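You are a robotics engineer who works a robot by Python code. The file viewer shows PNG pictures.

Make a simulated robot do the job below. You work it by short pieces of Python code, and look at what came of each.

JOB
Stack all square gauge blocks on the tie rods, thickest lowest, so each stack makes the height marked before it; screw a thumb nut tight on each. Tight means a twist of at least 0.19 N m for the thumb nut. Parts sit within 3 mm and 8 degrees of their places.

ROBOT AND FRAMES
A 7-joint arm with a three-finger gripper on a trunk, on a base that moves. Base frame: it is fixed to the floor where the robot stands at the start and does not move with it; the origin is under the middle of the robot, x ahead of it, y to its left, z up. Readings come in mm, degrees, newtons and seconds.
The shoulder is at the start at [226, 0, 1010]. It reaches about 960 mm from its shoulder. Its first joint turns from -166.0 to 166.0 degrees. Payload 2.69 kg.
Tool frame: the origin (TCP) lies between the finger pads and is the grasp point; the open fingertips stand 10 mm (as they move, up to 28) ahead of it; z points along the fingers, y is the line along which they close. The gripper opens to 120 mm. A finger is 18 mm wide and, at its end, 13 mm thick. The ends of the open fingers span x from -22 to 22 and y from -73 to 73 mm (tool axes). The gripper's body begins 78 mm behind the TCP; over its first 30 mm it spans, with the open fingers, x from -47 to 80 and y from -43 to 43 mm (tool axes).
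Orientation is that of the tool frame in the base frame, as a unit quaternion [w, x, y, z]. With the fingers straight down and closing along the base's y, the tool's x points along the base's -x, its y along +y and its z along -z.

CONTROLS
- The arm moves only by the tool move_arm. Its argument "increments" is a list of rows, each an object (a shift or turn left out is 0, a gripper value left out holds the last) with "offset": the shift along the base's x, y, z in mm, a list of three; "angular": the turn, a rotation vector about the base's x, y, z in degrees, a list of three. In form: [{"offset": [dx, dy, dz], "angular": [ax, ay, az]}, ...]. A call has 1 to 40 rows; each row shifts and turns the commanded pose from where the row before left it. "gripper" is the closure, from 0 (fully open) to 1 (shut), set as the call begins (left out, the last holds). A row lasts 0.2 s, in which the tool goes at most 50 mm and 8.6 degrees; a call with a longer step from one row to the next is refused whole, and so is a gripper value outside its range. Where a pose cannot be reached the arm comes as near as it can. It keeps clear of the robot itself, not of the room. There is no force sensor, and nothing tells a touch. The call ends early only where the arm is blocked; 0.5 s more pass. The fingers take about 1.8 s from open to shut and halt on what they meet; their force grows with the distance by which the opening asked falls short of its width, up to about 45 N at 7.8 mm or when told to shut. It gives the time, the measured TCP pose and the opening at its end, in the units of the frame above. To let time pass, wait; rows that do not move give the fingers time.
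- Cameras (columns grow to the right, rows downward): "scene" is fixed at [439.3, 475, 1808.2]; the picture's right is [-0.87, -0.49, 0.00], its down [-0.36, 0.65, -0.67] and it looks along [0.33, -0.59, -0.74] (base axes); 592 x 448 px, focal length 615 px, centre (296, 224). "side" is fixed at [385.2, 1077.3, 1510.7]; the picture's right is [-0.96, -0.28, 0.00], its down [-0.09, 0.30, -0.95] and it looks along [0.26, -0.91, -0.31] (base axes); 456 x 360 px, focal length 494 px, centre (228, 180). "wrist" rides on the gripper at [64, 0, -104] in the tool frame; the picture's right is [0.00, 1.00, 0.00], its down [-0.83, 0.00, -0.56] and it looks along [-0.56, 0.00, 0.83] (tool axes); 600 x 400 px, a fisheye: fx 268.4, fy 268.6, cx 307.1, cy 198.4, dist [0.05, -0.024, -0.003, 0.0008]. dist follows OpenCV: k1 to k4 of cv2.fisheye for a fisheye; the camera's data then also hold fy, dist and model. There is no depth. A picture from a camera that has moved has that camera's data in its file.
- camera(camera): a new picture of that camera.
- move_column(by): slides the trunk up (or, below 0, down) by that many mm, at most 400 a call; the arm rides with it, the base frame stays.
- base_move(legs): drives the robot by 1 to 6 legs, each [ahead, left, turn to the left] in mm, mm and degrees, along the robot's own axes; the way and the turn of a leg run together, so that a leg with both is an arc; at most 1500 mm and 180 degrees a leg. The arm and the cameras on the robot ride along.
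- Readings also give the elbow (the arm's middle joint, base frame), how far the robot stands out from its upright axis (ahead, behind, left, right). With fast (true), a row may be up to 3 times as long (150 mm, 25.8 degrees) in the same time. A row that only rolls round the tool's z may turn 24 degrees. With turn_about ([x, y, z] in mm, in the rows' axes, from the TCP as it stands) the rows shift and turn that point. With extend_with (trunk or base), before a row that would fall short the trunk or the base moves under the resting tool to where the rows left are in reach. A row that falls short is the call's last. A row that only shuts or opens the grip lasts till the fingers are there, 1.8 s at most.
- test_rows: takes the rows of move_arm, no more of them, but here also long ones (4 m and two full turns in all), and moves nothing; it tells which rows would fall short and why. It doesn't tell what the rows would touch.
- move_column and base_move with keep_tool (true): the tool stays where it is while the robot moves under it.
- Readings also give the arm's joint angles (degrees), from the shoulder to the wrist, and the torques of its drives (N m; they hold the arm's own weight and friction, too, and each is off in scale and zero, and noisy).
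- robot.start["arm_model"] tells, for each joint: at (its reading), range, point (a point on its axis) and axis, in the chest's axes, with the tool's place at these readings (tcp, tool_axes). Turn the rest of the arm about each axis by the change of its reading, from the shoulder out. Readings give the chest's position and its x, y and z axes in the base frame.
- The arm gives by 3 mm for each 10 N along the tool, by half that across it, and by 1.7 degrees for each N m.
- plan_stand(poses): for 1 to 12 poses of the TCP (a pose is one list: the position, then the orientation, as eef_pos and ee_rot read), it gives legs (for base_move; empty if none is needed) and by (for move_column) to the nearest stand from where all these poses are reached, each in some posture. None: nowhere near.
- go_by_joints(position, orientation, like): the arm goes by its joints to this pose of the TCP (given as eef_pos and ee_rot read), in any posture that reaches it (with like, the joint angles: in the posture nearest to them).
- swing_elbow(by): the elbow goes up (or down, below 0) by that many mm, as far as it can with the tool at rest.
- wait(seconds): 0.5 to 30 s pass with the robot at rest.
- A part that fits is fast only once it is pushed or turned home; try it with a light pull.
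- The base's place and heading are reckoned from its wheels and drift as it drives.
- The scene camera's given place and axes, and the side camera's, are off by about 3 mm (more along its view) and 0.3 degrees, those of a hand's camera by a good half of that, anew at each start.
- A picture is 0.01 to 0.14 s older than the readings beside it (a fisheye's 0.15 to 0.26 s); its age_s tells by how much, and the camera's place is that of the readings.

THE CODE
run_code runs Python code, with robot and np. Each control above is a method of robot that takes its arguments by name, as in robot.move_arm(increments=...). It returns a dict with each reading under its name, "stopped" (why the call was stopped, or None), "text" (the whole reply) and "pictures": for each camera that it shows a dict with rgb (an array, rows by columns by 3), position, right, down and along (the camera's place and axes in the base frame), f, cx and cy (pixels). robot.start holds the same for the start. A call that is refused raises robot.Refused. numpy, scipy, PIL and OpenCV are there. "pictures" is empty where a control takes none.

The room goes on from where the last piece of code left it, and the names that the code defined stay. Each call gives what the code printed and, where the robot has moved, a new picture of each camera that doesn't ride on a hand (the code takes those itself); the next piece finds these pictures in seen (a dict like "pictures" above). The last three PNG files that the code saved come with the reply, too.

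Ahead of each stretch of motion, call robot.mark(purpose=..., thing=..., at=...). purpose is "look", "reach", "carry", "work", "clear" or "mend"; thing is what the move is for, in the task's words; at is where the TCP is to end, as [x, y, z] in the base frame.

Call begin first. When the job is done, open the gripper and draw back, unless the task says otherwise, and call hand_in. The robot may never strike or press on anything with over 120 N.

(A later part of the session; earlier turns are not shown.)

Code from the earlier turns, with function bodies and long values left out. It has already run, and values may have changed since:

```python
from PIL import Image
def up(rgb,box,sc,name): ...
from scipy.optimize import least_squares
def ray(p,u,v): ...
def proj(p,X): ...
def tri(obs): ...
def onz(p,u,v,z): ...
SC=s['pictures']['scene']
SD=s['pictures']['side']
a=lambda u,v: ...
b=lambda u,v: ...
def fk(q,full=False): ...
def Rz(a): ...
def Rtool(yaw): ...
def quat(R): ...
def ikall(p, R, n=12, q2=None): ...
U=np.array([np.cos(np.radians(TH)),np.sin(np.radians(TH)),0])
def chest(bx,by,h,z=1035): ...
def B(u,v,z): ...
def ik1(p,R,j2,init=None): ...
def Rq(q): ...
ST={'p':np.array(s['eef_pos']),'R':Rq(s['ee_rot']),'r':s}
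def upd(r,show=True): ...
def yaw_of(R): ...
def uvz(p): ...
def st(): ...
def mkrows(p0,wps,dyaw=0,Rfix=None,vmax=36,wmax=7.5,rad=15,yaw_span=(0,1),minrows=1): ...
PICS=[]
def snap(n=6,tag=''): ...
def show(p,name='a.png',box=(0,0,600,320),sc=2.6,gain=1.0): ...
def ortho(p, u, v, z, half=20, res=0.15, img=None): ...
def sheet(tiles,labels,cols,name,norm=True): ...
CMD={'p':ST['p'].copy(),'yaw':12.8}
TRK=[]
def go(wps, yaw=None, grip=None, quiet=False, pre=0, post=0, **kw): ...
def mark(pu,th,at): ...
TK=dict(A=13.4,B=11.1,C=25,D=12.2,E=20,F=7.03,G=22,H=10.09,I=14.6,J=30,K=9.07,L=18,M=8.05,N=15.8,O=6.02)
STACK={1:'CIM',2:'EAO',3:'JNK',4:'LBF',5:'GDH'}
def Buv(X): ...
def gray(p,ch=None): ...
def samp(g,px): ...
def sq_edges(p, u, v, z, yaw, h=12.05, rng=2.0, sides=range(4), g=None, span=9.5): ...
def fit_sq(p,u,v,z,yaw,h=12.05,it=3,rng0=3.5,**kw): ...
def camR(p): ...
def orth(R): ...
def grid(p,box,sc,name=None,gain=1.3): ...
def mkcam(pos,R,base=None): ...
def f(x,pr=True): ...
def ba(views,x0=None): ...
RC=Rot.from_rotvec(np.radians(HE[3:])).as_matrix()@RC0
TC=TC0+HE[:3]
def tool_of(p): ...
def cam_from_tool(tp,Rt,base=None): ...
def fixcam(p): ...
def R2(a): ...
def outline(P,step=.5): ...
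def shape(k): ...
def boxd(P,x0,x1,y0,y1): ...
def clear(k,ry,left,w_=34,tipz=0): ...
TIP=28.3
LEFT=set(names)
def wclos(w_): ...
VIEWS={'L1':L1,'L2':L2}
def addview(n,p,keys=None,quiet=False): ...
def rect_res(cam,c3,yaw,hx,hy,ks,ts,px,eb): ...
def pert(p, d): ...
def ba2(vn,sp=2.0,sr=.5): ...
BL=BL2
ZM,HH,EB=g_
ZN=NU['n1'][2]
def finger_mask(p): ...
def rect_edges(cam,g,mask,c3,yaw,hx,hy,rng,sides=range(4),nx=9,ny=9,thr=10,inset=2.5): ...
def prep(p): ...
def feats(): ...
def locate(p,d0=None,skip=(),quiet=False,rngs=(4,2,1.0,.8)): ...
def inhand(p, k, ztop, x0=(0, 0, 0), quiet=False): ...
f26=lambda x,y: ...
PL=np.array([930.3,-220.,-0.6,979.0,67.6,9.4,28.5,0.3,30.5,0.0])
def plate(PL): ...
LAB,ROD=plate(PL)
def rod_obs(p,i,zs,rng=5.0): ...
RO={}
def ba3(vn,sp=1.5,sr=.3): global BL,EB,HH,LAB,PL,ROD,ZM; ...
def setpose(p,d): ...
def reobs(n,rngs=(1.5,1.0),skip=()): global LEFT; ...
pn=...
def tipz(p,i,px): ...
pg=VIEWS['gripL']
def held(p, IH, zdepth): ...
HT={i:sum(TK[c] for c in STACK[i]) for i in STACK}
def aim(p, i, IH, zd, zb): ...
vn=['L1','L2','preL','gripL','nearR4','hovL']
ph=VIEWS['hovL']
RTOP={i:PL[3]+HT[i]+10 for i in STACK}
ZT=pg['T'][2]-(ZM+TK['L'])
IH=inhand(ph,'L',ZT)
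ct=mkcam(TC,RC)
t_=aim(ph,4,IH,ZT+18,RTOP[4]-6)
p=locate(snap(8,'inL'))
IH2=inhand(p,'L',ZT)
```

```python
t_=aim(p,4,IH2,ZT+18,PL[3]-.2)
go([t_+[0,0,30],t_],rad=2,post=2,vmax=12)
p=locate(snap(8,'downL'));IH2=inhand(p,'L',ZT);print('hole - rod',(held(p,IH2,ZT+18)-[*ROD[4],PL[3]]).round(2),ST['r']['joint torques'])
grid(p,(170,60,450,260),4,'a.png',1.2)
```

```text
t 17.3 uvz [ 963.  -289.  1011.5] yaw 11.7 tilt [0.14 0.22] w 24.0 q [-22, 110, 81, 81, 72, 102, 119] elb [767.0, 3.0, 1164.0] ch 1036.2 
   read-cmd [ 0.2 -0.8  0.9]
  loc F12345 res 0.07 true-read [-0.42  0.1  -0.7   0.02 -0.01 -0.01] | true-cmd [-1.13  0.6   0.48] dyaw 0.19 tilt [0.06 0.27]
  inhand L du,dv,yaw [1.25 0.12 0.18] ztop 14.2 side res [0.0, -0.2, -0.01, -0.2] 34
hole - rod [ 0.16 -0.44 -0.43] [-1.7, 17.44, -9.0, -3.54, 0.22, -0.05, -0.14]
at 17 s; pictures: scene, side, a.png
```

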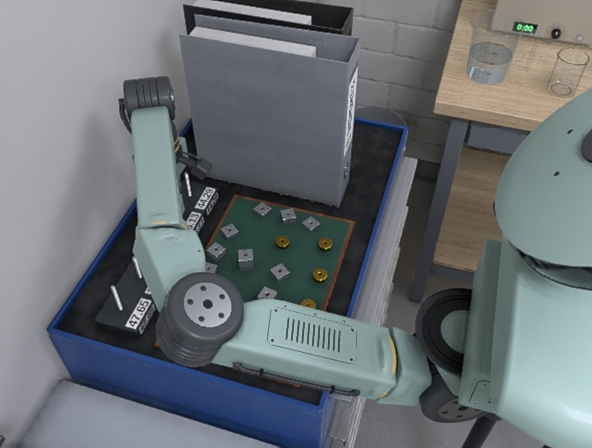

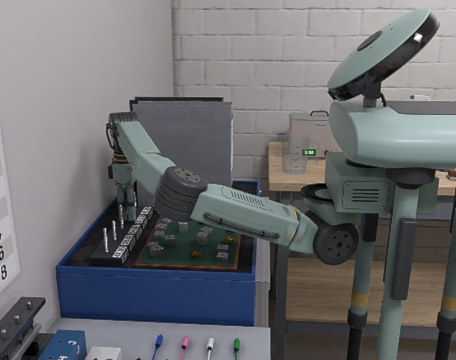

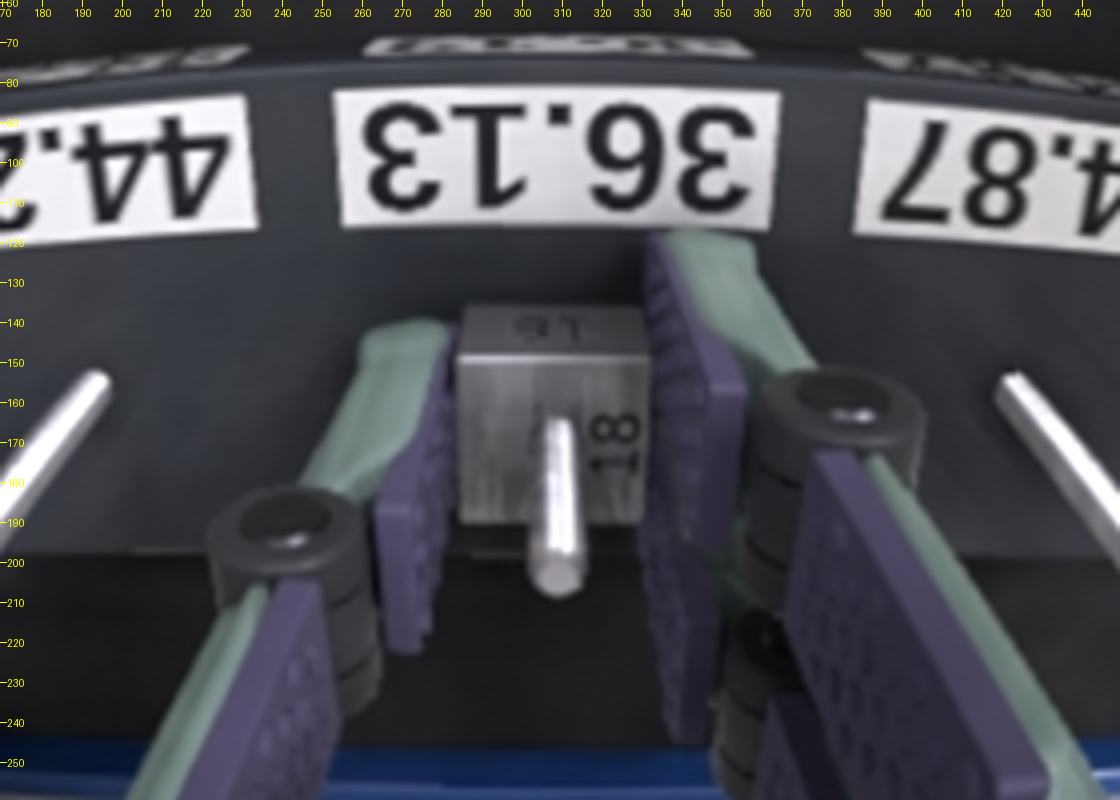

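```python
HOLD={}
def tipz_for(k): return {'J':9,'C':7,'G':6,'E':5.5}.get(k,4.5 if TK[k]>14 else (3.0 if TK[k]>10 else 1.8))
def nm_(k): return 'gauge block %g'%TK[k]
def release_and_pick(k,ry,prev,w_=34,eguess=(1.0,.6,-.3),via=None):
    c0=uvz(CMD['p']);zg=ZM+tipz_for(k)+TIP;zh=ZM+TK[k]+7+TIP
    mark('clear',prev,(c0[0]-40,c0[1],max(c0[2]+25,1048)))
    go([c0],grip=wclos(w_),quiet=True)
    mark('reach',nm_(k),(*BL[k][:2],zg))
    h=np.array([*BL[k][:2],zh])-eguess;zc=max(c0[2]+25,1048)
    W=[c0+[0,0,22],(c0[0]-48,c0[1],zc)]+(via or [])+[(h[0],h[1],max(1040,zh+12)),h]
    go(W,yaw=12+ry,rad=22,post=2,yaw_span=(.25,.9),quiet=True)
    return pick(k,ry)
def pick(k,ry):
    zg=ZM+tipz_for(k)+TIP
    p=locate(snap(6,'pre'+k));assert k in p['OB']
    c3=(*BL[k][:2],ZM+TK[k]);ob=p['OB'][k]
    r=least_squares(lambda y:rect_res(p['cam'],(y[0],y[1],c3[2]),y[2],HH,HH,*ob,EB)/.3,BL[k],loss='soft_l1');print('  block-map',(r.x-BL[k]).round(2),len(ob[0]))
    assert np.abs(r.x-BL[k]).max()<1.5 and np.abs(p['err']).max()<4
    tgt=np.array([*BL[k][:2],zg])-p['err'];c0=uvz(CMD['p'])
    go([(tgt[0],tgt[1],c0[2]-5),tgt],yaw=12+ry-p['dyaw'],rad=4,minrows=3,vmax=14,quiet=True)
    go([tgt],grip=wclos(18))
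    LEFT.discard(k);p=locate(snap(8,'grip'+k));zt=p['T'][2]-(ZM+TK[k]);ih=inhand(p,k,zt)
    HOLD.update(k=k,zt=zt,ih=ih,p=p);print('  tips above mat %.1f'%(p['T'][2]-TIP-ZM))
    assert 22.5<ST['r']['grip_width']<25.5
    return p
ERR={4:np.array([-1.0,1.3,.2])}
def carry(i,via=None,test=True):
    k,zt,ih=HOLD['k'],HOLD['zt'],HOLD['ih'];zd=zt+TK[k];c0=uvz(CMD['p'])
    seat=PL[3]+sum(TK[c] for c in STACK[i][:STACK[i].index(k)]);HOLD.update(i=i,seat=seat,zd=zd)
    e=ERR.get(i,ERR[4]);h=np.array([ROD[i][0]-ih[0],ROD[i][1]-ih[1]-.15,RTOP[i]+4+zd])-e
    mark('carry',nm_(k),(h[0],h[1],seat+zd))
    top=max([ZM+TK[c] for c in LEFT]+[ZN]);zl=top+12+zd
    W=[(c0[0],c0[1],zl+6)]+(via or [])+[(h[0]-48,h[1],h[2]+9),h+[0,0,9],h];yw=12+PL[2]-ih[2]-.1
    if test:
        t=robot.test_rows(increments=mkrows(CMD['p'],[B(*x) for x in W],yw-CMD['yaw'],rad=18,yaw_span=(.2,.85))[:40])['text'];assert 'every row' in t,t
    go(W,yaw=yw,rad=18,post=2,yaw_span=(.2,.85))
    return measure(RTOP[i],'hov')
def measure(zref,tag):
    k,zt,zd,i=HOLD['k'],HOLD['zt'],HOLD['zd'],HOLD['i']
    p=locate(snap(8,tag+k));ih=inhand(p,k,zt,HOLD['ih']);HOLD['slip']=np.abs(ih-HOLD['ih']);HOLD.update(ih=ih,p=p)
    HOLD['e']=held(p,ih,zd)-[*ROD[i],zref];print('  %s hole-rod'%tag,HOLD['e'].round(2));return p
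def thread():
    k,zd,i=HOLD['k'],HOLD['zd'],HOLD['i'];ERR[i]=HOLD['p']['err'].copy()
    if np.hypot(*HOLD['e'][:2])>1.1:
        go([aim(HOLD['p'],i,HOLD['ih'],zd,RTOP[i]+2)],post=2,quiet=True);measure(RTOP[i],'hov')
    assert np.hypot(*HOLD['e'][:2])<1.3
    t_=aim(HOLD['p'],i,HOLD['ih'],zd,RTOP[i]-5)
    go([t_+[0,0,6.5],t_],rad=2,post=2,vmax=5,quiet=True);measure(RTOP[i],'in')
    assert HOLD['e'][2]<-3.2 and HOLD['slip'][0]<.5,'not threaded'
def seat():
    k,zd,i=HOLD['k'],HOLD['zd'],HOLD['i']
    t_=aim(HOLD['p'],i,HOLD['ih'],zd,HOLD['seat']-.1);c0=uvz(CMD['p'])
    go([(t_[0],t_[1],c0[2]-3),t_],rad=2,post=2,vmax=14);p=measure(HOLD['seat'],'down')
    assert abs(HOLD['e'][2])<1.5
    return p
p=release_and_pick('J',BL['J'][2],nm_('L'))
p=carry(3);grid(p,(170,20,450,220),4,'a.png',1.2)
```

```text
loc BIJHANDKMC2345 res 0.09 true-read [ 1.18 -0.   -0.57  0.04  0.06 -0.03] | true-cmd [-1.77  0.85  4.36] dyaw 0.02 tilt [-0.11 -0.1 ]
  block-map [-0.02  0.04  0.34] 36
Traceback (most recent call last):
  File "code29", line 57, in <module>
    p=release_and_pick('J',BL['J'][2],nm_('L'))
  File "code29", line 13, in release_and_pick
    return pick(k,ry)
  File "code29", line 19, in pick
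    assert np.abs(r.x-BL[k]).max()<1.5 and np.abs(p['err']).max()<4
           ^^^^^^^^^^^^^^^^^^^^^^^^^^^^^^^^^^^^^^^^^^^^^^^^^^^^^^^^
AssertionError
at 20 s; pictures: scene, side
```

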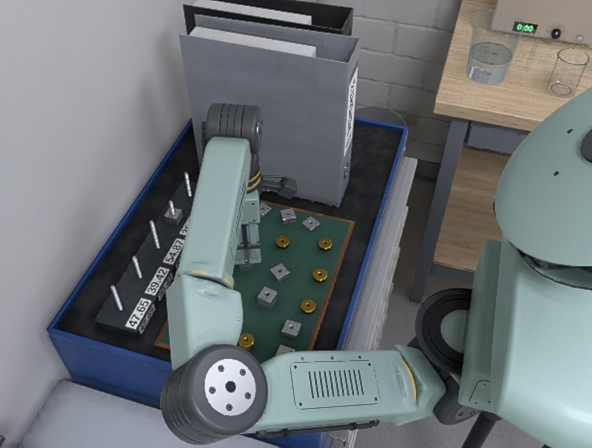

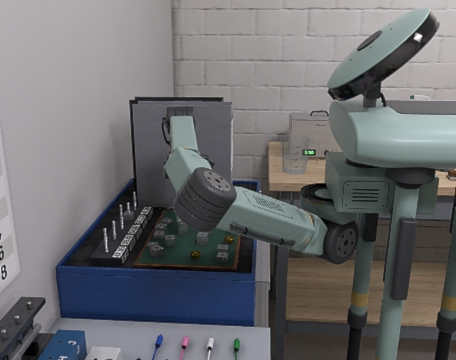

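```python
for cp,cy,sp,sR,r in TRK[-5:]:
    print(uvz(cp).round(1),uvz(sp-cp).round(1),round(yaw_of(sR)-cy,2),r['grip_width'],r['chest position'],r['t'],r['stopped'])
print(TRK[-1][4]['text'])
show(PICS[-1],'a.png',sc=2)
```

```text
[ 962.1 -288.8 1061.4] [-1.5  1.6  0.4] 0.19 24.0 [354.0, -23.5, 1036.1] 14.8 None
[ 962.5 -288.9 1051.5] [0.  1.3 0.9] 0.19 24.0 [354.0, -23.4, 1036.1] 15.6 None
[ 962.9 -288.3 1010.6] [ 0.2 -0.8  0.9] 0.19 24.0 [353.9, -23.5, 1036.2] 17.3 None
[ 962.9 -288.3 1010.6] [-0.4 -0.1  0. ] 0.19 33.7 [354.0, -23.5, 1036.1] 18.1 None
[ 803.3 -235.  1033.7] [-3.2  1.1  5. ] -0.01 33.7 [354.9, -22.8, 1036.3] 20.2 None
t: 20.2
eef_pos: [831.2, -62.4, 1038.7]
ee_rot: [-0.001, -0.297, 0.955, -0.001]
grip_width: 33.7
joint angles: [-42.2, 112.9, 66.1, 113.9, 58.9, 100.4, 78.8]
joint torques: [-1.49, 11.15, -8.1, -4.63, 0.06, -0.12, -0.17]
elbow: [663.7, 247.5, 1189.3]
joints allow a turn about the tool's z of: [100.0, -250.0]
trunk travel left (down, up): [-612.0, 1.0]
robot x, y, heading: [235.3, -52.7, 13.0]
stands out: [632.0, 306.0, 306.0, 306.0]
chest position: [354.9, -22.8, 1036.3]
chest axes: [[0.975, 0.2221, 0.0001], [-0.2221, 0.975, -0.0001], [-0.0001, 0.0, 1.0]]
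at 20 s; pictures: a.png
```

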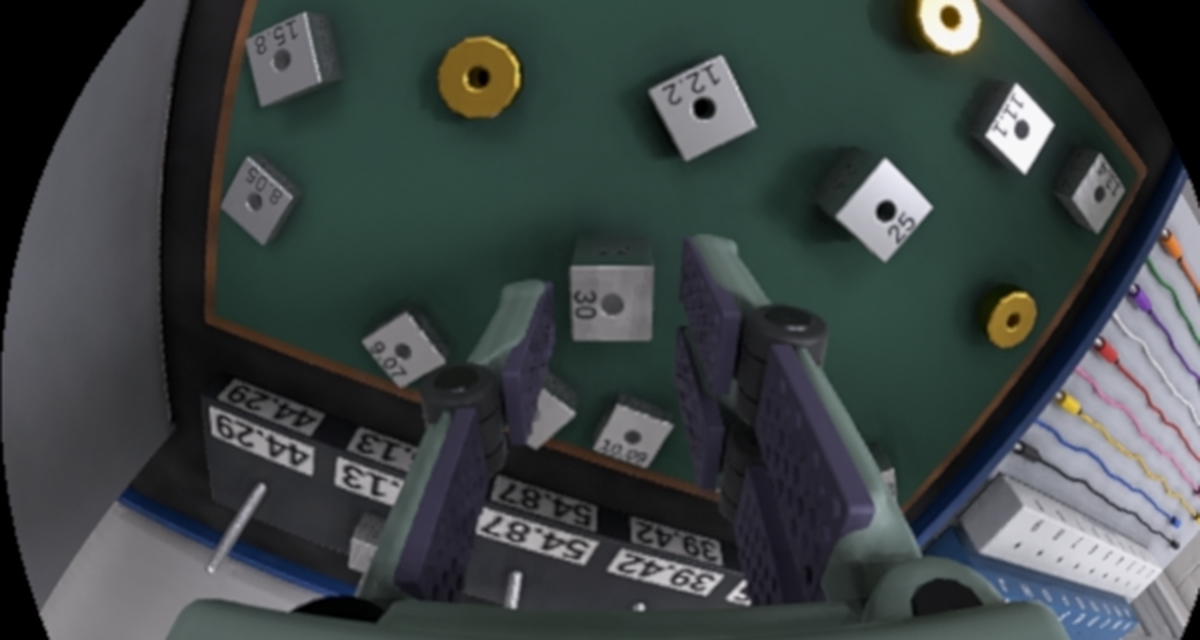

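```python
def pick(k,ry,p=None):
    zg=ZM+tipz_for(k)+TIP
    p=p or locate(snap(6,'pre'+k));assert k in p['OB']
    c3=(*BL[k][:2],ZM+TK[k]);ob=p['OB'][k]
    r=least_squares(lambda y:rect_res(p['cam'],(y[0],y[1],c3[2]),y[2],HH,HH,*ob,EB)/.3,BL[k],loss='soft_l1');print('  block-map',(r.x-BL[k]).round(2),len(ob[0]))
    assert np.abs(r.x-BL[k]).max()<1.5 and np.abs(p['err']).max()<7
    tgt=np.array([*BL[k][:2],zg])-p['err'];c0=uvz(CMD['p'])
    go([(tgt[0],tgt[1],c0[2]-5),tgt],yaw=12+ry-p['dyaw'],rad=4,minrows=3,vmax=14)
    go([tgt],grip=wclos(18))
    LEFT.discard(k);p=locate(snap(8,'grip'+k));zt=p['T'][2]-(ZM+TK[k]);ih=inhand(p,k,zt)
    HOLD.update(k=k,zt=zt,ih=ih,p=p);print('  tips above mat %.1f'%(p['T'][2]-TIP-ZM))
    assert 22.5<ST['r']['grip_width']<25.5
    return p
p=pick('J',BL['J'][2],PICS[-1])
```

```text
block-map [-0.02  0.04  0.34] 36
t 21.4 uvz [ 805.3 -234.8 1002.7] yaw 34.6 tilt [-0.1  -0.12] w 33.7 q [-42, 110, 70, 117, 62, 98, 78] elb [711.0, 107.0, 1176.0] ch 1036.3 
   read-cmd [-0.8  0.4  1.7]
t 22.8 uvz [ 805.3 -234.7 1002.8] yaw 34.6 tilt [-0.1  -0.12] w 24.1 q [-42, 110, 70, 117, 62, 98, 78] elb [711.0, 107.0, 1176.0] ch 1036.3 
   read-cmd [-0.8  0.5  1.8]
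  loc BIHANDKMCE45 res 0.10 true-read [ 0.63 -0.49 -0.16 -0.01  0.22 -0.06] | true-cmd [-0.1   0.34  1.36] dyaw -0.03 tilt [-0.3  -0.01]
  inhand J du,dv,yaw [-1.26  0.13  0.  ] ztop 4.3 side res [-0.2, -0.07, -0.19, 0.02] 36
  tips above mat 6.0
at 23 s; pictures: scene, side
```

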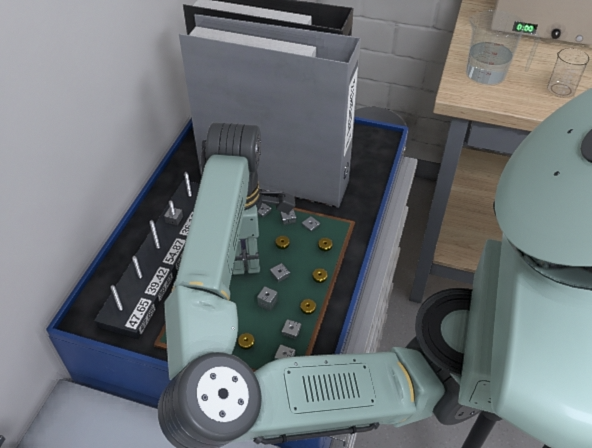

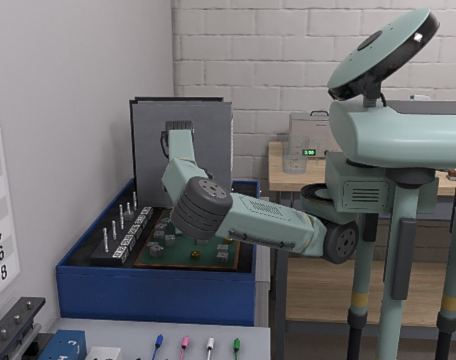

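```python
p=carry(3);grid(p,(170,20,450,220),3,'a.png',1.2)
```

```text
t 25.1 uvz [ 964.  -219.4 1084.4] yaw 11.7 tilt [ 0.11 -0.01] w 24.1 q [-28, 111, 72, 77, 72, 112, 125] elb [749.0, 34.0, 1175.0] ch 1036.3 
   read-cmd [-1.4  1.5  2.2]
  loc 12345 res 0.07 true-read [-1.98 -0.63 -1.39 -0.07 -0.06 -0.06] | true-cmd [-1.51  1.57  0.77] dyaw 0.02 tilt [0.13 0.05]
  inhand J du,dv,yaw [-1.23  0.11 -0.18] ztop 4.3 side res [-0.13, -0.09, -0.08, -0.08] 36
  hov hole-rod [-0.4   0.14  4.56]
at 25 s; pictures: scene, side, a.png
```

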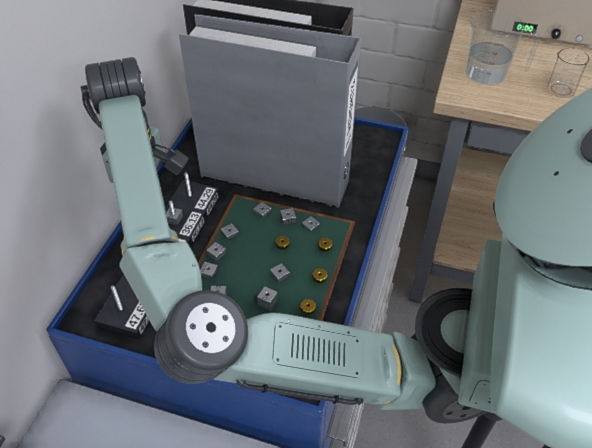

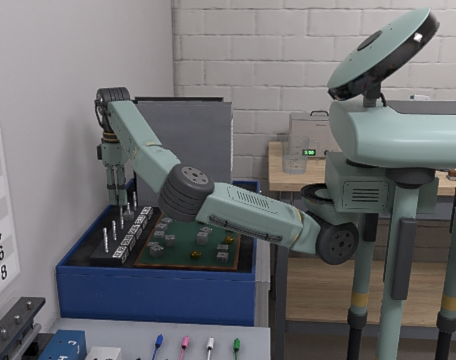

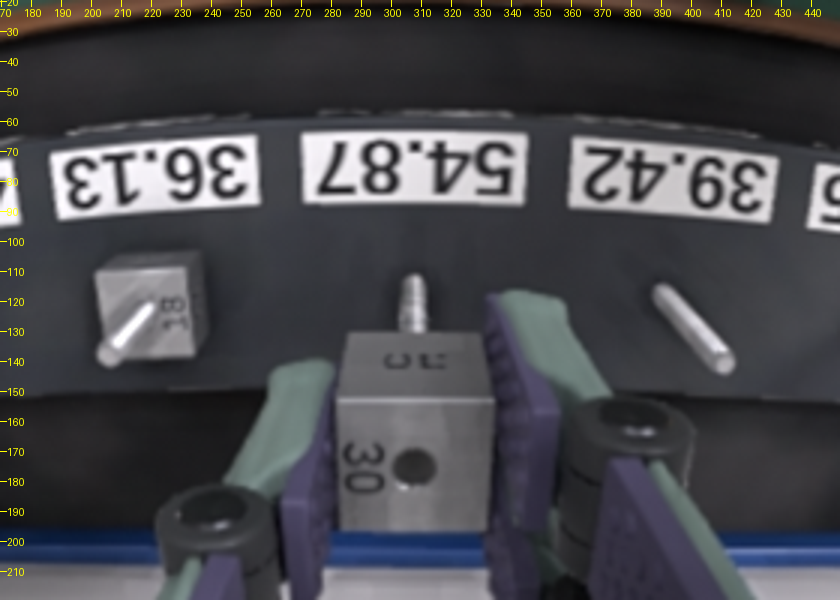

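```python
thread();p=seat();grid(p,(170,60,450,260),3,'a.png',1.2)
```

```text
loc 12345 res 0.08 true-read [-0.69 -0.55 -1.21  0.12 -0.04 -0.11] | true-cmd [-1.35  0.99  1.23] dyaw 0.04 tilt [0.14 0.18]
  inhand J du,dv,yaw [-1.21  0.12 -0.12] ztop 4.3 side res [-0.04, -0.09, -0.09, -0.16] 36
  in hole-rod [ 0.18 -0.49 -4.54]
t 27.8 uvz [ 964.5 -219.4 1013.3] yaw 11.7 tilt [ 0.11 -0.01] w 24.1 q [-30, 105, 75, 85, 75, 106, 122] elb [756.0, 55.0, 1139.0] ch 1036.4 
   read-cmd [-1.2  1.2  1.1]
  loc 12345 res 0.06 true-read [-0.39 -1.14 -0.99 -0.02 -0.09 -0.13] | true-cmd [-1.14  0.64  0.84] dyaw 0.04 tilt [0.06 0.03]
  inhand J du,dv,yaw [-1.22  0.12 -0.13] ztop 4.3 side res [-0.2, 0.0, -0.1, -0.04] 33
  down hole-rod [ 0.14 -0.44 -0.48]
at 28 s; pictures: scene, side, a.png
```

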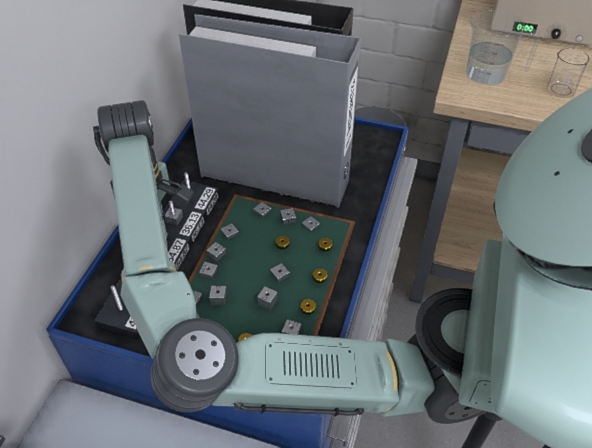

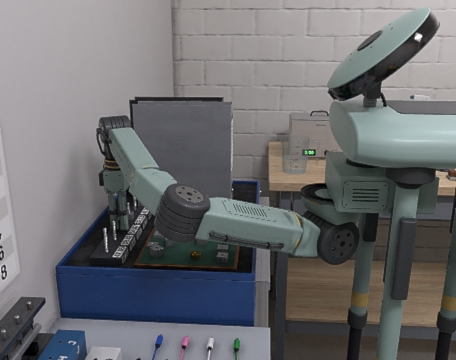

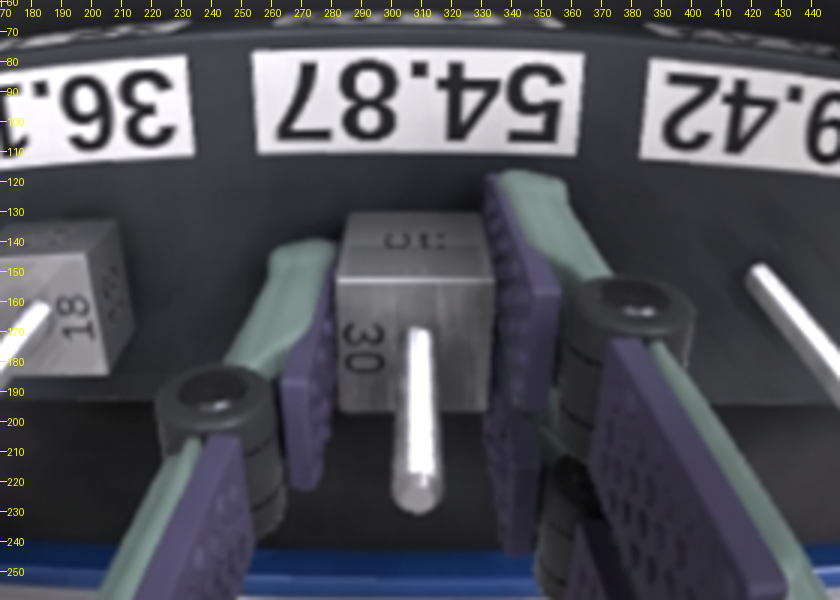

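```python
_mk=mkrows
def mkrows(p0,wps,dyaw=0,tail=None,**kw):
    if not tail: return _mk(p0,wps,dyaw,**kw)
    e=np.array(wps[-1],float);d=e-np.array(wps[-2] if len(wps)>1 else p0,float);d/=np.linalg.norm(d)
    return _mk(p0,list(wps[:-1])+[e-d*sum(tail)],dyaw,**kw)+[{'offset':[float(x) for x in d*t],'angular':[0,0,0]} for t in tail]
def check(W,yw,**kw):
    rows=mkrows(CMD['p'],[B(*x) for x in W],yw-CMD['yaw'],**kw);t=robot.test_rows(increments=rows[:40])['text'];assert 'every row' in t,t
def release_and_pick(k,ry,prev,w_=34,eguess=(0,.6,.8),via=None,only_hover=False,span=(.25,.9)):
    c0=uvz(CMD['p']);zg=ZM+tipz_for(k)+TIP;zh=ZM+TK[k]+7+TIP
    h=np.array([*BL[k][:2],zh])-eguess;zc=max(c0[2]+25,1044)
    W=[c0+[0,0,22],(c0[0]-48,c0[1],zc)]+(via or [])+[(h[0],h[1],max(1036,zh+16)),h];kw=dict(rad=22,yaw_span=span,tail=(4,2.5))
    check(W,12+ry,**kw)
    if prev:
        mark('clear',prev,(c0[0]-48,c0[1],zc));go([c0],grip=wclos(w_),quiet=True)
    mark('reach',nm_(k),(*BL[k][:2],zg))
    go(W,yaw=12+ry,post=2,**kw)
    if only_hover: return locate(snap(6,'pre'+k))
    return pick(k,ry)
def thread():
    k,zd,i=HOLD['k'],HOLD['zd'],HOLD['i'];ERR[i]=HOLD['p']['err'].copy()
    if np.hypot(*HOLD['e'][:2])>1.3:
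        go([aim(HOLD['p'],i,HOLD['ih'],zd,RTOP[i]+2)+[0,.2,0]],post=2,quiet=True);measure(RTOP[i],'hov')
    assert np.hypot(*HOLD['e'][:2])<1.4
    t_=aim(HOLD['p'],i,HOLD['ih'],zd,RTOP[i]-5.4)+[0,.4,0]
    go([t_+[0,0,6.9],t_],rad=2,post=2,vmax=5,quiet=True);measure(RTOP[i],'in')
    assert HOLD['e'][2]<-3.2 and HOLD['slip'][0]<.5,'not threaded'
def seat():
    k,zd,i=HOLD['k'],HOLD['zd'],HOLD['i']
    t_=aim(HOLD['p'],i,HOLD['ih'],zd,HOLD['seat']+.1)+[0,.3,0];c0=uvz(CMD['p'])
    go([(t_[0],t_[1],c0[2]-3),t_],rad=2,post=2,vmax=14);p=measure(HOLD['seat'],'down')
    assert abs(HOLD['e'][2])<1.5
    return p
ERR[1]=ERR[2]=ERR[3];ERR[5]=ERR[4]
p=release_and_pick('C',BL['C'][2],nm_('J'))
p=carry(1);grid(p,(170,20,450,220),3,'a.png',1.2)
```

```text
t 31.2 uvz [ 744.2 -171.9 1029.1] yaw 0.7 tilt [-0.02 -0.11] w 33.8 q [-54, 107, 58, 127, 56, 103, 110] elb [660.0, 164.0, 1162.0] ch 1035.8 
   read-cmd [ 0.5 -0.6  1.5]
  loc BIOHAGNDFMC res 0.12 true-read [ 1.39 -0.12 -0.43  0.1   0.08 -0.02] | true-cmd [ 1.32 -1.27  0.99] dyaw 0.02 tilt [-0.04 -0.02]
  block-map [ 0.22 -0.12  0.2 ] 36
t 32.5 uvz [ 744.  -170.8 1003.5] yaw 0.8 tilt [-0.02 -0.11] w 33.8 q [-55, 105, 60, 130, 59, 102, 110] elb [661.0, 170.0, 1147.0] ch 1035.8 
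   read-cmd [ 1.6 -1.4  1.1]
t 33.6 uvz [ 744.  -170.9 1003.6] yaw 0.8 tilt [-0.02 -0.11] w 23.9 q [-55, 105, 60, 130, 59, 102, 110] elb [661.0, 170.0, 1147.0] ch 1035.8 
   read-cmd [ 1.6 -1.5  1.2]
  loc BOAGNDM res 0.10 true-read [ 0.85 -1.14  0.06 -0.03  0.2  -0.03] | true-cmd [ 1.47 -1.06  1.6 ] dyaw 0.11 tilt [-0.11 -0.04]
  inhand C du,dv,yaw [ 0.01  0.09 -0.47] ztop 10.9 side res [0.11, -0.1, 0.1, -0.19] 36
  tips above mat 7.6
t 36.2 uvz [ 965.   -85.1 1077.1] yaw 11.9 tilt [-0.02 -0.23] w 23.9 q [-45, 111, 72, 81, 70, 110, 137] elb [699.0, 118.0, 1181.0] ch 1037.0 
   read-cmd [-0.2  0.9  1. ]
  loc IK1234 res 0.08 true-read [-0.33 -0.8  -1.27  0.02  0.35 -0.15] | true-cmd [0.21 0.77 1.31] dyaw -0.11 tilt [-0.41 -0.1 ]
  inhand C du,dv,yaw [-0.05  0.04 -0.26] ztop 10.9 side res [0.03, -0.06, 0.09, -0.03] 36
  hov hole-rod [ 1.4  -1.05  4.54]
at 36 s; pictures: scene, side, a.png
```

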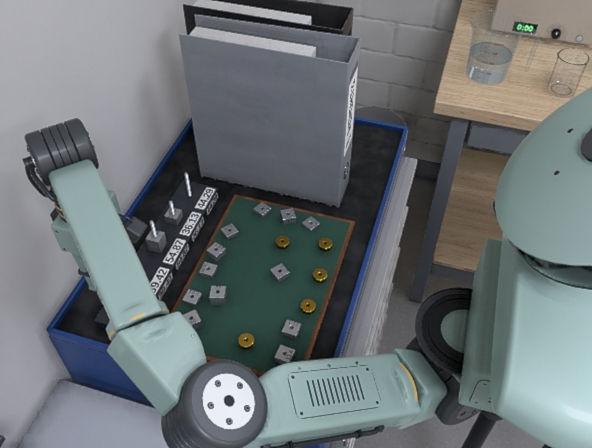

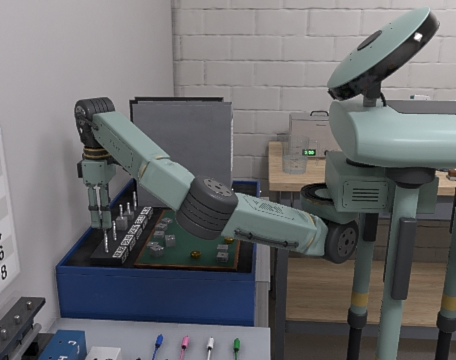

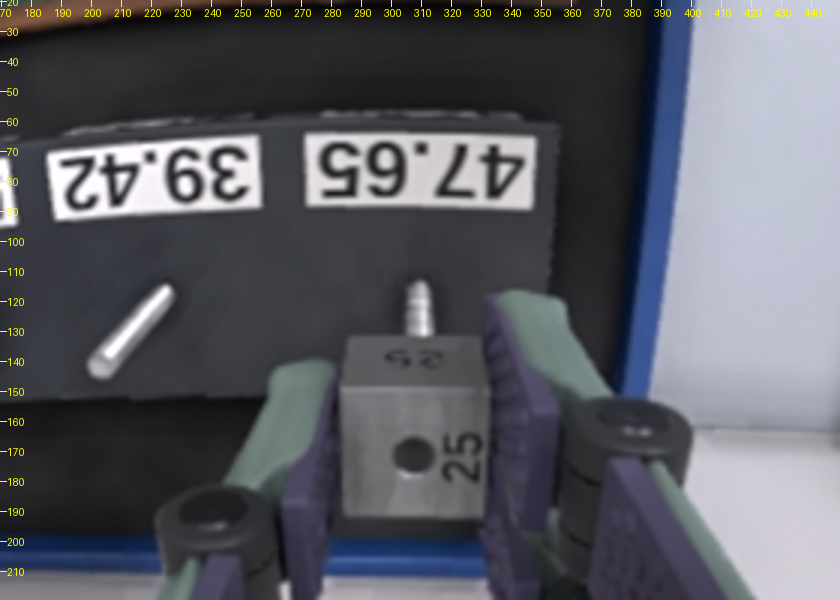

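```python
thread();p=seat();grid(p,(170,60,450,260),3,'a.png',1.2)
```

```text
loc IK1234 res 0.07 true-read [ 0.7  -1.12 -1.87  0.09  0.33 -0.13] | true-cmd [ 0.98 -0.86  0.47] dyaw -0.14 tilt [-0.37 -0.12]
  inhand C du,dv,yaw [-0.04  0.05 -0.28] ztop 10.9 side res [0.03, -0.07, 0.1, 0.01] 36
  hov hole-rod [ 0.8  -1.43  1.16]
Traceback (most recent call last):
  File "code35", line 2, in <module>
    thread();p=seat();grid(p,(170,60,450,260),3,'a.png',1.2)
    ~~~~~~^^
  File "code34", line 24, in thread
    assert np.hypot(*HOLD['e'][:2])<1.4
           ^^^^^^^^^^^^^^^^^^^^^^^^^^^^
AssertionError
at 37 s; pictures: scene, side
```

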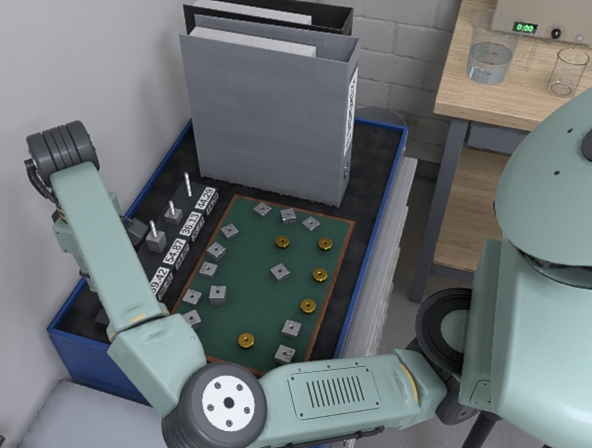

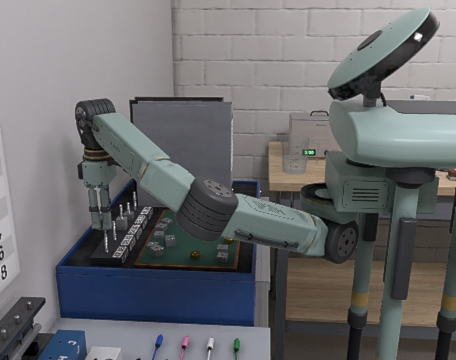

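```python
go([aim(HOLD['p'],1,HOLD['ih'],HOLD['zd'],RTOP[1]+1.3)],post=2);p=measure(RTOP[1],'hov')
```

```text
t 37.6 uvz [ 965.6  -81.1 1074.2] yaw 11.9 tilt [-0.02 -0.23] w 23.9 q [-46, 111, 72, 82, 70, 110, 137] elb [696.0, 123.0, 1176.0] ch 1037.0 
   read-cmd [2.6 2.2 0.5]
  loc IHK1234 res 0.08 true-read [-0.13 -0.56 -0.96  0.08  0.43 -0.06] | true-cmd [0.98 0.92 0.39] dyaw -0.10 tilt [-0.42 -0.12]
  inhand C du,dv,yaw [-0.04  0.06 -0.28] ztop 10.9 side res [0.04, -0.09, 0.1, -0.08] 36
  hov hole-rod [-0.03  1.79  1.22]
at 38 s; pictures: scene, side
```

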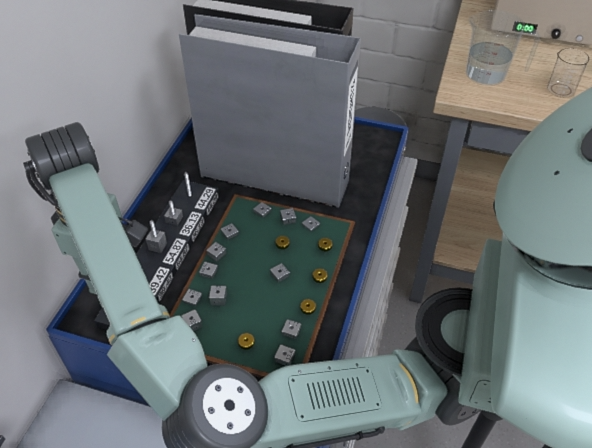

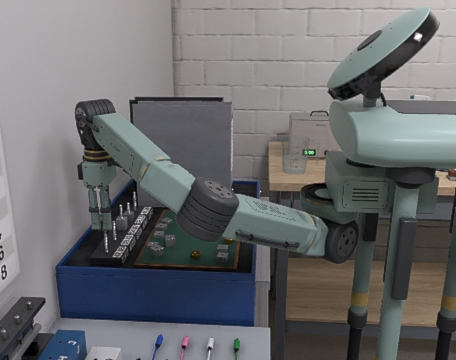

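```python
go([aim(HOLD['p'],1,HOLD['ih'],HOLD['zd'],RTOP[1]+1.3)],post=5);p=measure(RTOP[1],'hov')
for cp,cy,sp,sR,r in TRK[-4:]: print(uvz(cp).round(1),r['joint angles'],r['joint torques'],r['t'])
```

```text
t 38.9 uvz [ 962.3  -81.9 1074.7] yaw 11.9 tilt [-0.02 -0.23] w 23.9 q [-45, 111, 72, 82, 70, 110, 137] elb [692.0, 117.0, 1176.0] ch 1037.0 
   read-cmd [-0.7  3.2  1. ]
  loc IHK1234 res 0.08 true-read [ 0.13 -2.03 -1.31 -0.05  0.53 -0.07] | true-cmd [0.33 1.12 0.85] dyaw -0.11 tilt [-0.45 -0.09]
  inhand C du,dv,yaw [-0.04  0.06 -0.27] ztop 10.9 side res [0.03, -0.0, 0.1, 0.02] 36
  hov hole-rod [-0.66  0.22  1.76]
[ 965.2  -86.  1076.1] [-44.8, 111.3, 71.6, 81.4, 70.2, 110.1, 137.1] [-1.87, 16.48, -9.12, -3.04, 0.23, -0.2, -0.09] 36.2
[ 963.8  -84.7 1073.5] [-45.0, 111.1, 71.6, 82.0, 70.3, 109.8, 136.9] [-1.35, 17.12, -9.37, -3.6, 0.1, -0.05, -0.13] 36.9
[ 963.   -83.3 1073.7] [-45.5, 111.0, 71.5, 82.2, 70.3, 109.8, 137.1] [-1.33, 17.33, -9.16, -3.53, 0.16, -0.04, -0.17] 37.6
[ 963.   -85.1 1073.7] [-45.4, 111.1, 71.5, 82.3, 70.2, 109.9, 136.9] [-1.68, 16.84, -9.37, -3.24, 0.14, -0.13, -0.15] 38.9
at 39 s; pictures: scene, side
```

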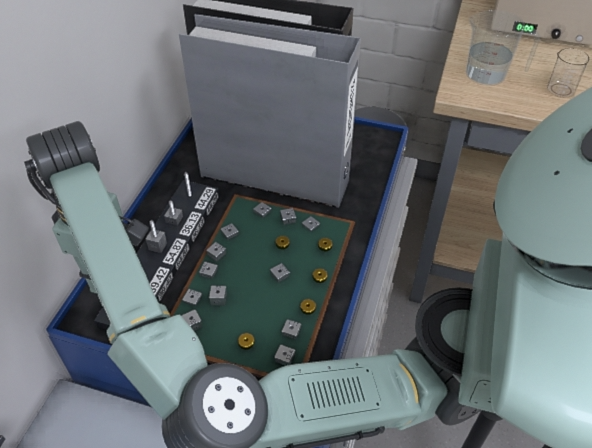

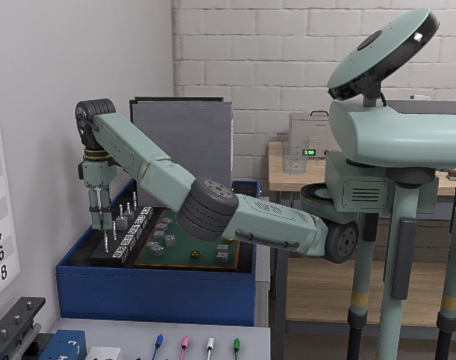

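```python
thread();p=seat();grid(p,(170,60,450,260),3,'a.png',1.2)
```

```text
loc IHK1234 res 0.09 true-read [-0.6  -1.76 -1.71  0.08  0.47 -0.06] | true-cmd [-0.06  0.58 -0.4 ] dyaw -0.06 tilt [-0.4  -0.05]
  inhand C du,dv,yaw [-0.04  0.05 -0.24] ztop 10.9 side res [0.04, -0.06, 0.09, -0.01] 36
  in hole-rod [-0.36 -0.12 -6.65]
t 41.5 uvz [ 964.6  -83.2 1016.4] yaw 11.9 tilt [-0.04 -0.34] w 23.9 q [-47, 106, 74, 89, 73, 105, 135] elb [695.0, 141.0, 1151.0] ch 1037.0 
   read-cmd [0.5 1.3 0.7]
  loc 1234 res 0.06 true-read [-0.7  -1.38 -0.71  0.11 -0.05 -0.06] | true-cmd [-0.68  0.77  0.78] dyaw -0.16 tilt [ 0.01 -0.17]
  inhand C du,dv,yaw [-0.05  0.06 -0.13] ztop 10.9 side res [0.41, -0.09, 0.19, 0.01] 33
  down hole-rod [-0.37  0.42  1.27]
at 42 s; pictures: scene, side, a.png
```

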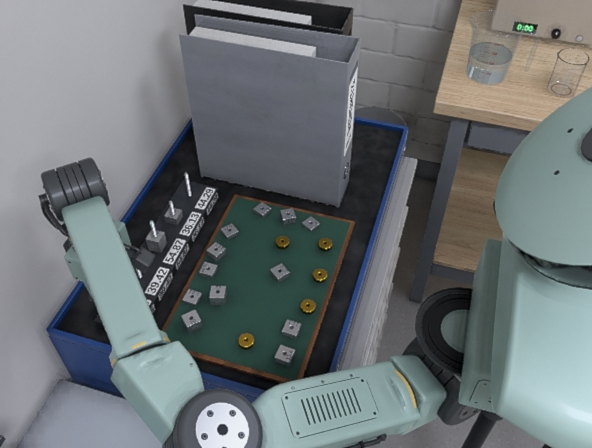

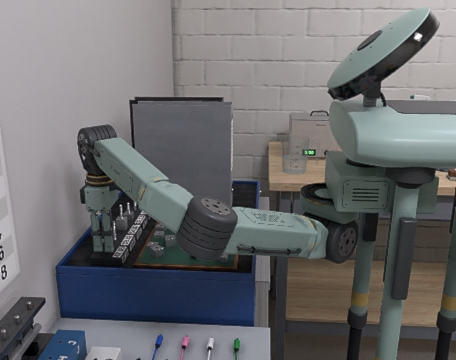

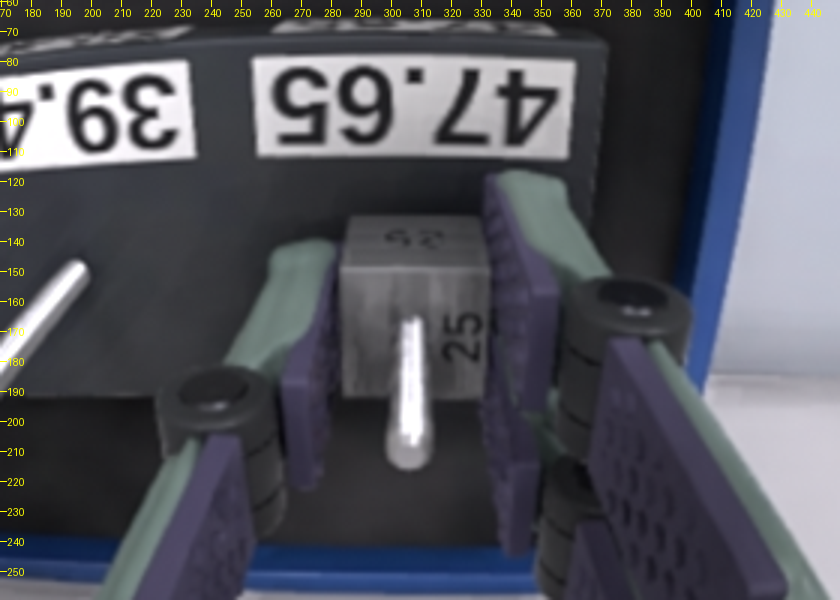

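```python
def settle_down():
    if HOLD['e'][2]>.6:
        go([uvz(CMD['p'])-[0,0,HOLD['e'][2]+.3]],post=1,quiet=True)
EH={i:[] for i in range(1,6)}
EH[1]=[(.21,.77,1.31),(.98,.92,.39),(.33,1.12,.85),(-.06,.58,-.4)];EH[3]=[(-1.5,1.57,.77),(-1.35,.99,1.23)];EH[4]=[(-.96,1.64,.14),(-.85,1.12,.86)]
EH[2]=[(-.5,1.0,.8)];EH[5]=[(-1.0,1.4,.5)]
def emean(i): return np.mean(EH[i],0)
def aim2(zb,wl=.5):
    p,i,ih,zd=HOLD['p'],HOLD['i'],HOLD['ih'],HOLD['zd']
    return aim(p,i,ih,zd,zb)+(1-wl)*(p['err']-emean(i))
def thread():
    k,zd,i=HOLD['k'],HOLD['zd'],HOLD['i'];EH[i].append(HOLD['p']['err'].copy())
    if np.hypot(*HOLD['e'][:2])>1.5:
        go([aim2(RTOP[i]+2.2,.6)],post=4,quiet=True);measure(RTOP[i],'hov');EH[i].append(HOLD['p']['err'].copy())
    assert np.hypot(*HOLD['e'][:2])<1.6
    t_=aim2(RTOP[i]-5.4)+[0,.2,0]
    go([t_+[0,0,6.9],t_],rad=2,post=2,vmax=4,quiet=True);measure(RTOP[i],'in')
    assert HOLD['e'][2]<-3.2 and HOLD['slip'][0]<.5,'not threaded'
    EH[i].append(HOLD['p']['err'].copy());ERR[i]=emean(i)
def seat():
    k,zd,i=HOLD['k'],HOLD['zd'],HOLD['i']
    t_=aim2(HOLD['seat']-.3,.2)+[0,.3,0];c0=uvz(CMD['p'])
    go([(t_[0],t_[1],c0[2]-3),t_],rad=2,post=2,vmax=14);p=measure(HOLD['seat'],'down')
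    assert abs(HOLD['e'][2])<2
    settle_down()
    return p
for i in EH: ERR[i]=emean(i)
settle_down()
p=release_and_pick('E',BL['E'][2],nm_('C'),span=(.3,.9))
p=carry(2);grid(p,(170,20,450,220),3,'a.png',1.2)
```

```text
t 45.9 uvz [ 844.8  -97.1 1022.6] yaw -31.2 tilt [ 0.1  -0.05] w 33.5 q [-58, 105, 65, 112, 66, 106, 163] elb [644.0, 184.0, 1142.0] ch 1035.0 
   read-cmd [ 0.5 -0.6  0. ]
  loc BGDFKE12 res 0.10 true-read [-0.12 -0.63 -0.94 -0.16 -0.21 -0.03] | true-cmd [-0.2  -0.98 -0.15] dyaw 0.13 tilt [ 0.28 -0.14]
  block-map [0.09 0.06 0.06] 36
t 46.9 uvz [ 845.3  -93.2 1002.4] yaw -31.2 tilt [ 0.1  -0.05] w 33.5 q [-59, 103, 66, 114, 68, 105, 163] elb [646.0, 186.0, 1132.0] ch 1035.0 
   read-cmd [0.8 1.7 0.4]
t 48.1 uvz [ 845.2  -93.  1002.4] yaw -31.2 tilt [ 0.1  -0.05] w 24.1 q [-59, 103, 66, 114, 68, 105, 163] elb [646.0, 186.0, 1132.0] ch 1035.0 
   read-cmd [0.8 2.  0.4]
  loc BIGDF12 res 0.12 true-read [-0.46 -0.62 -1.45 -0.21 -0.09 -0.02] | true-cmd [1.22 0.56 0.47] dyaw 0.20 tilt [ 0.17 -0.13]
  inhand E du,dv,yaw [-0.06 -0.06  0.36] ztop 14.4 side res [-0.19, -0.26, -0.14, -0.29] 36
  tips above mat 6.1
t 50.8 uvz [ 964.9 -153.5 1065.6] yaw 11.5 tilt [ 0.11 -0.01] w 24.1 q [-39, 116, 78, 82, 65, 105, 132] elb [711.0, 86.0, 1197.0] ch 1034.6 
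   read-cmd [ 0.9 -0.6 -0.7]
  loc K12345 res 0.10 true-read [-0.36  0.18 -0.93  0.11  0.23 -0.05] | true-cmd [-0.84 -0.18 -0.48] dyaw 0.15 tilt [-0.28  0.19]
  inhand E du,dv,yaw [-0.04 -0.01  0.32] ztop 14.4 side res [-0.29, -0.21, -0.2, -0.19] 36
  hov hole-rod [-0.48 -1.17  2.72]
at 51 s; pictures: scene, side, a.png
```

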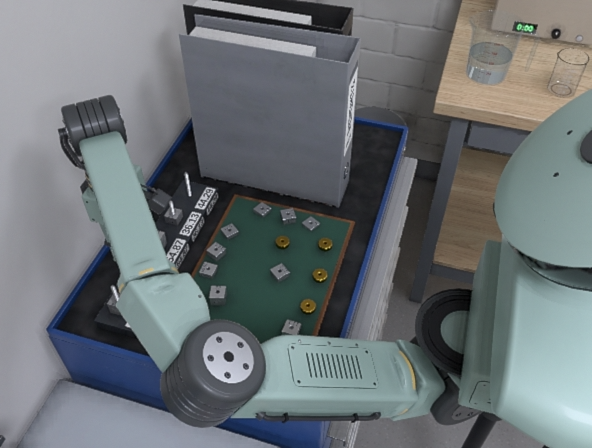

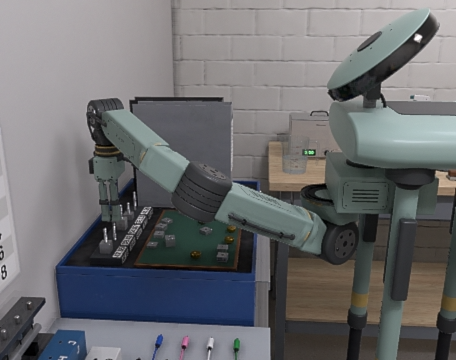

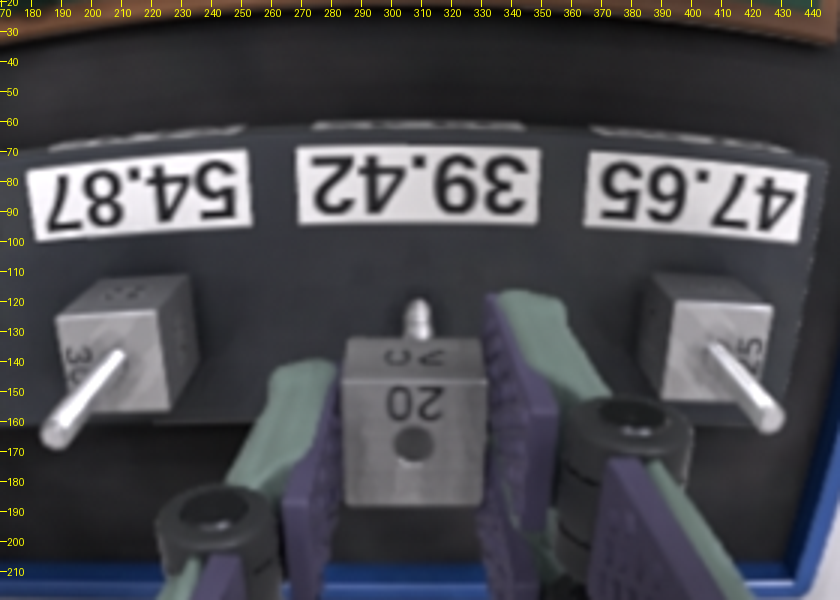

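```python
thread();p=seat();grid(p,(170,60,450,260),3,'a.png',1.2)
```

```text
loc K12345 res 0.07 true-read [ 0.62 -1.35 -0.84  0.09  0.36 -0.11] | true-cmd [-0.54  0.31  0.65] dyaw 0.11 tilt [-0.32  0.12]
  inhand E du,dv,yaw [-0.05 -0.    0.27] ztop 14.4 side res [-0.31, -0.29, -0.18, -0.2] 36
  in hole-rod [ 0.18  0.36 -4.59]
t 53.8 uvz [ 963.8 -151.8 1013.6] yaw 11.5 tilt [0. 0.] w 24.1 q [-41, 112, 81, 88, 68, 100, 130] elb [715.0, 98.0, 1177.0] ch 1034.5 
   read-cmd [-0.5  0.1  0.6]
  loc K12345 res 0.06 true-read [-0.74 -1.14 -0.67 -0.01  0.36 -0.11] | true-cmd [-0.52 -0.03  0.69] dyaw 0.12 tilt [-0.41  0.14]
  inhand E du,dv,yaw [-0.01 -0.02  0.36] ztop 14.4 side res [-0.35, -0.19, -0.13, -0.29] 33
  down hole-rod [ 0.07 -0.1  -0.  ]
at 54 s; pictures: scene, side, a.png
```

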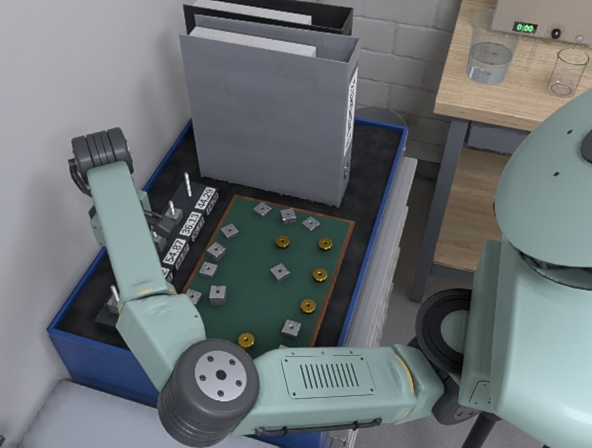

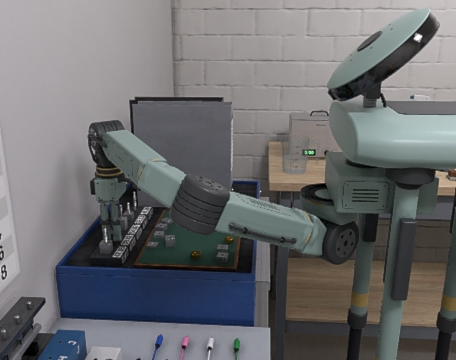

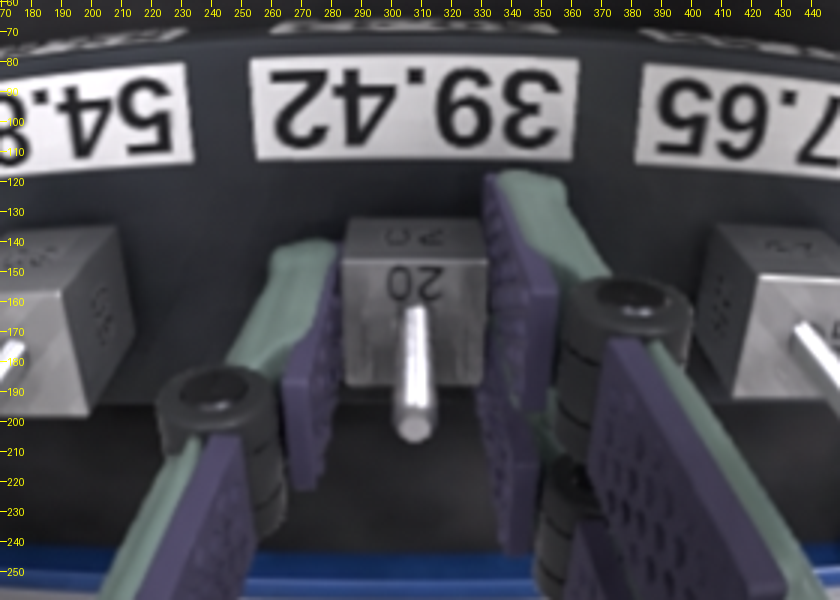

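```python
def gridrgb(rgb,box,sc,gain=1): return grid({'img':rgb.astype(float)},box,sc,gain=gain)
im=Image.new('RGB',(1500,1000))
im.paste(gridrgb(SC['rgb'],(170,0,370,100),7),(0,0));im.paste(gridrgb(SD['rgb'],(120,88,245,125),8),(0,700));im.save('a.png')
cam=VIEWS['nearR4']['cam'];c_=uvz(onz(cam,*f26(435,432),962));print('far bottom corner',c_.round(1))
def onu(cam,px,u):
    o,d=ray(cam,*px);return uvz(o+d*(u-o@U)/(d@U))
for px in [(370,520),(300,612),(240,695),(190,775)]: print(onu(cam,f26(*px),c_[0]).round(1))
for px in [(367,10),(375,150),(400,290)]: print(uvz(onz(cam,*f26(*px),962)).round(1))
```

```text
far bottom corner [ 968.1 -422.6  962. ]
[ 968.1 -418.4 1020.8]
[ 968.1 -418.3 1064.2]
[ 968.1 -419.1 1095. ]
[ 968.1 -419.2 1120. ]
[ 815.6 -422.7  962. ]
[ 863.3 -424.6  962. ]
[ 912.6 -423.7  962. ]
at 54 s; pictures: a.png
```

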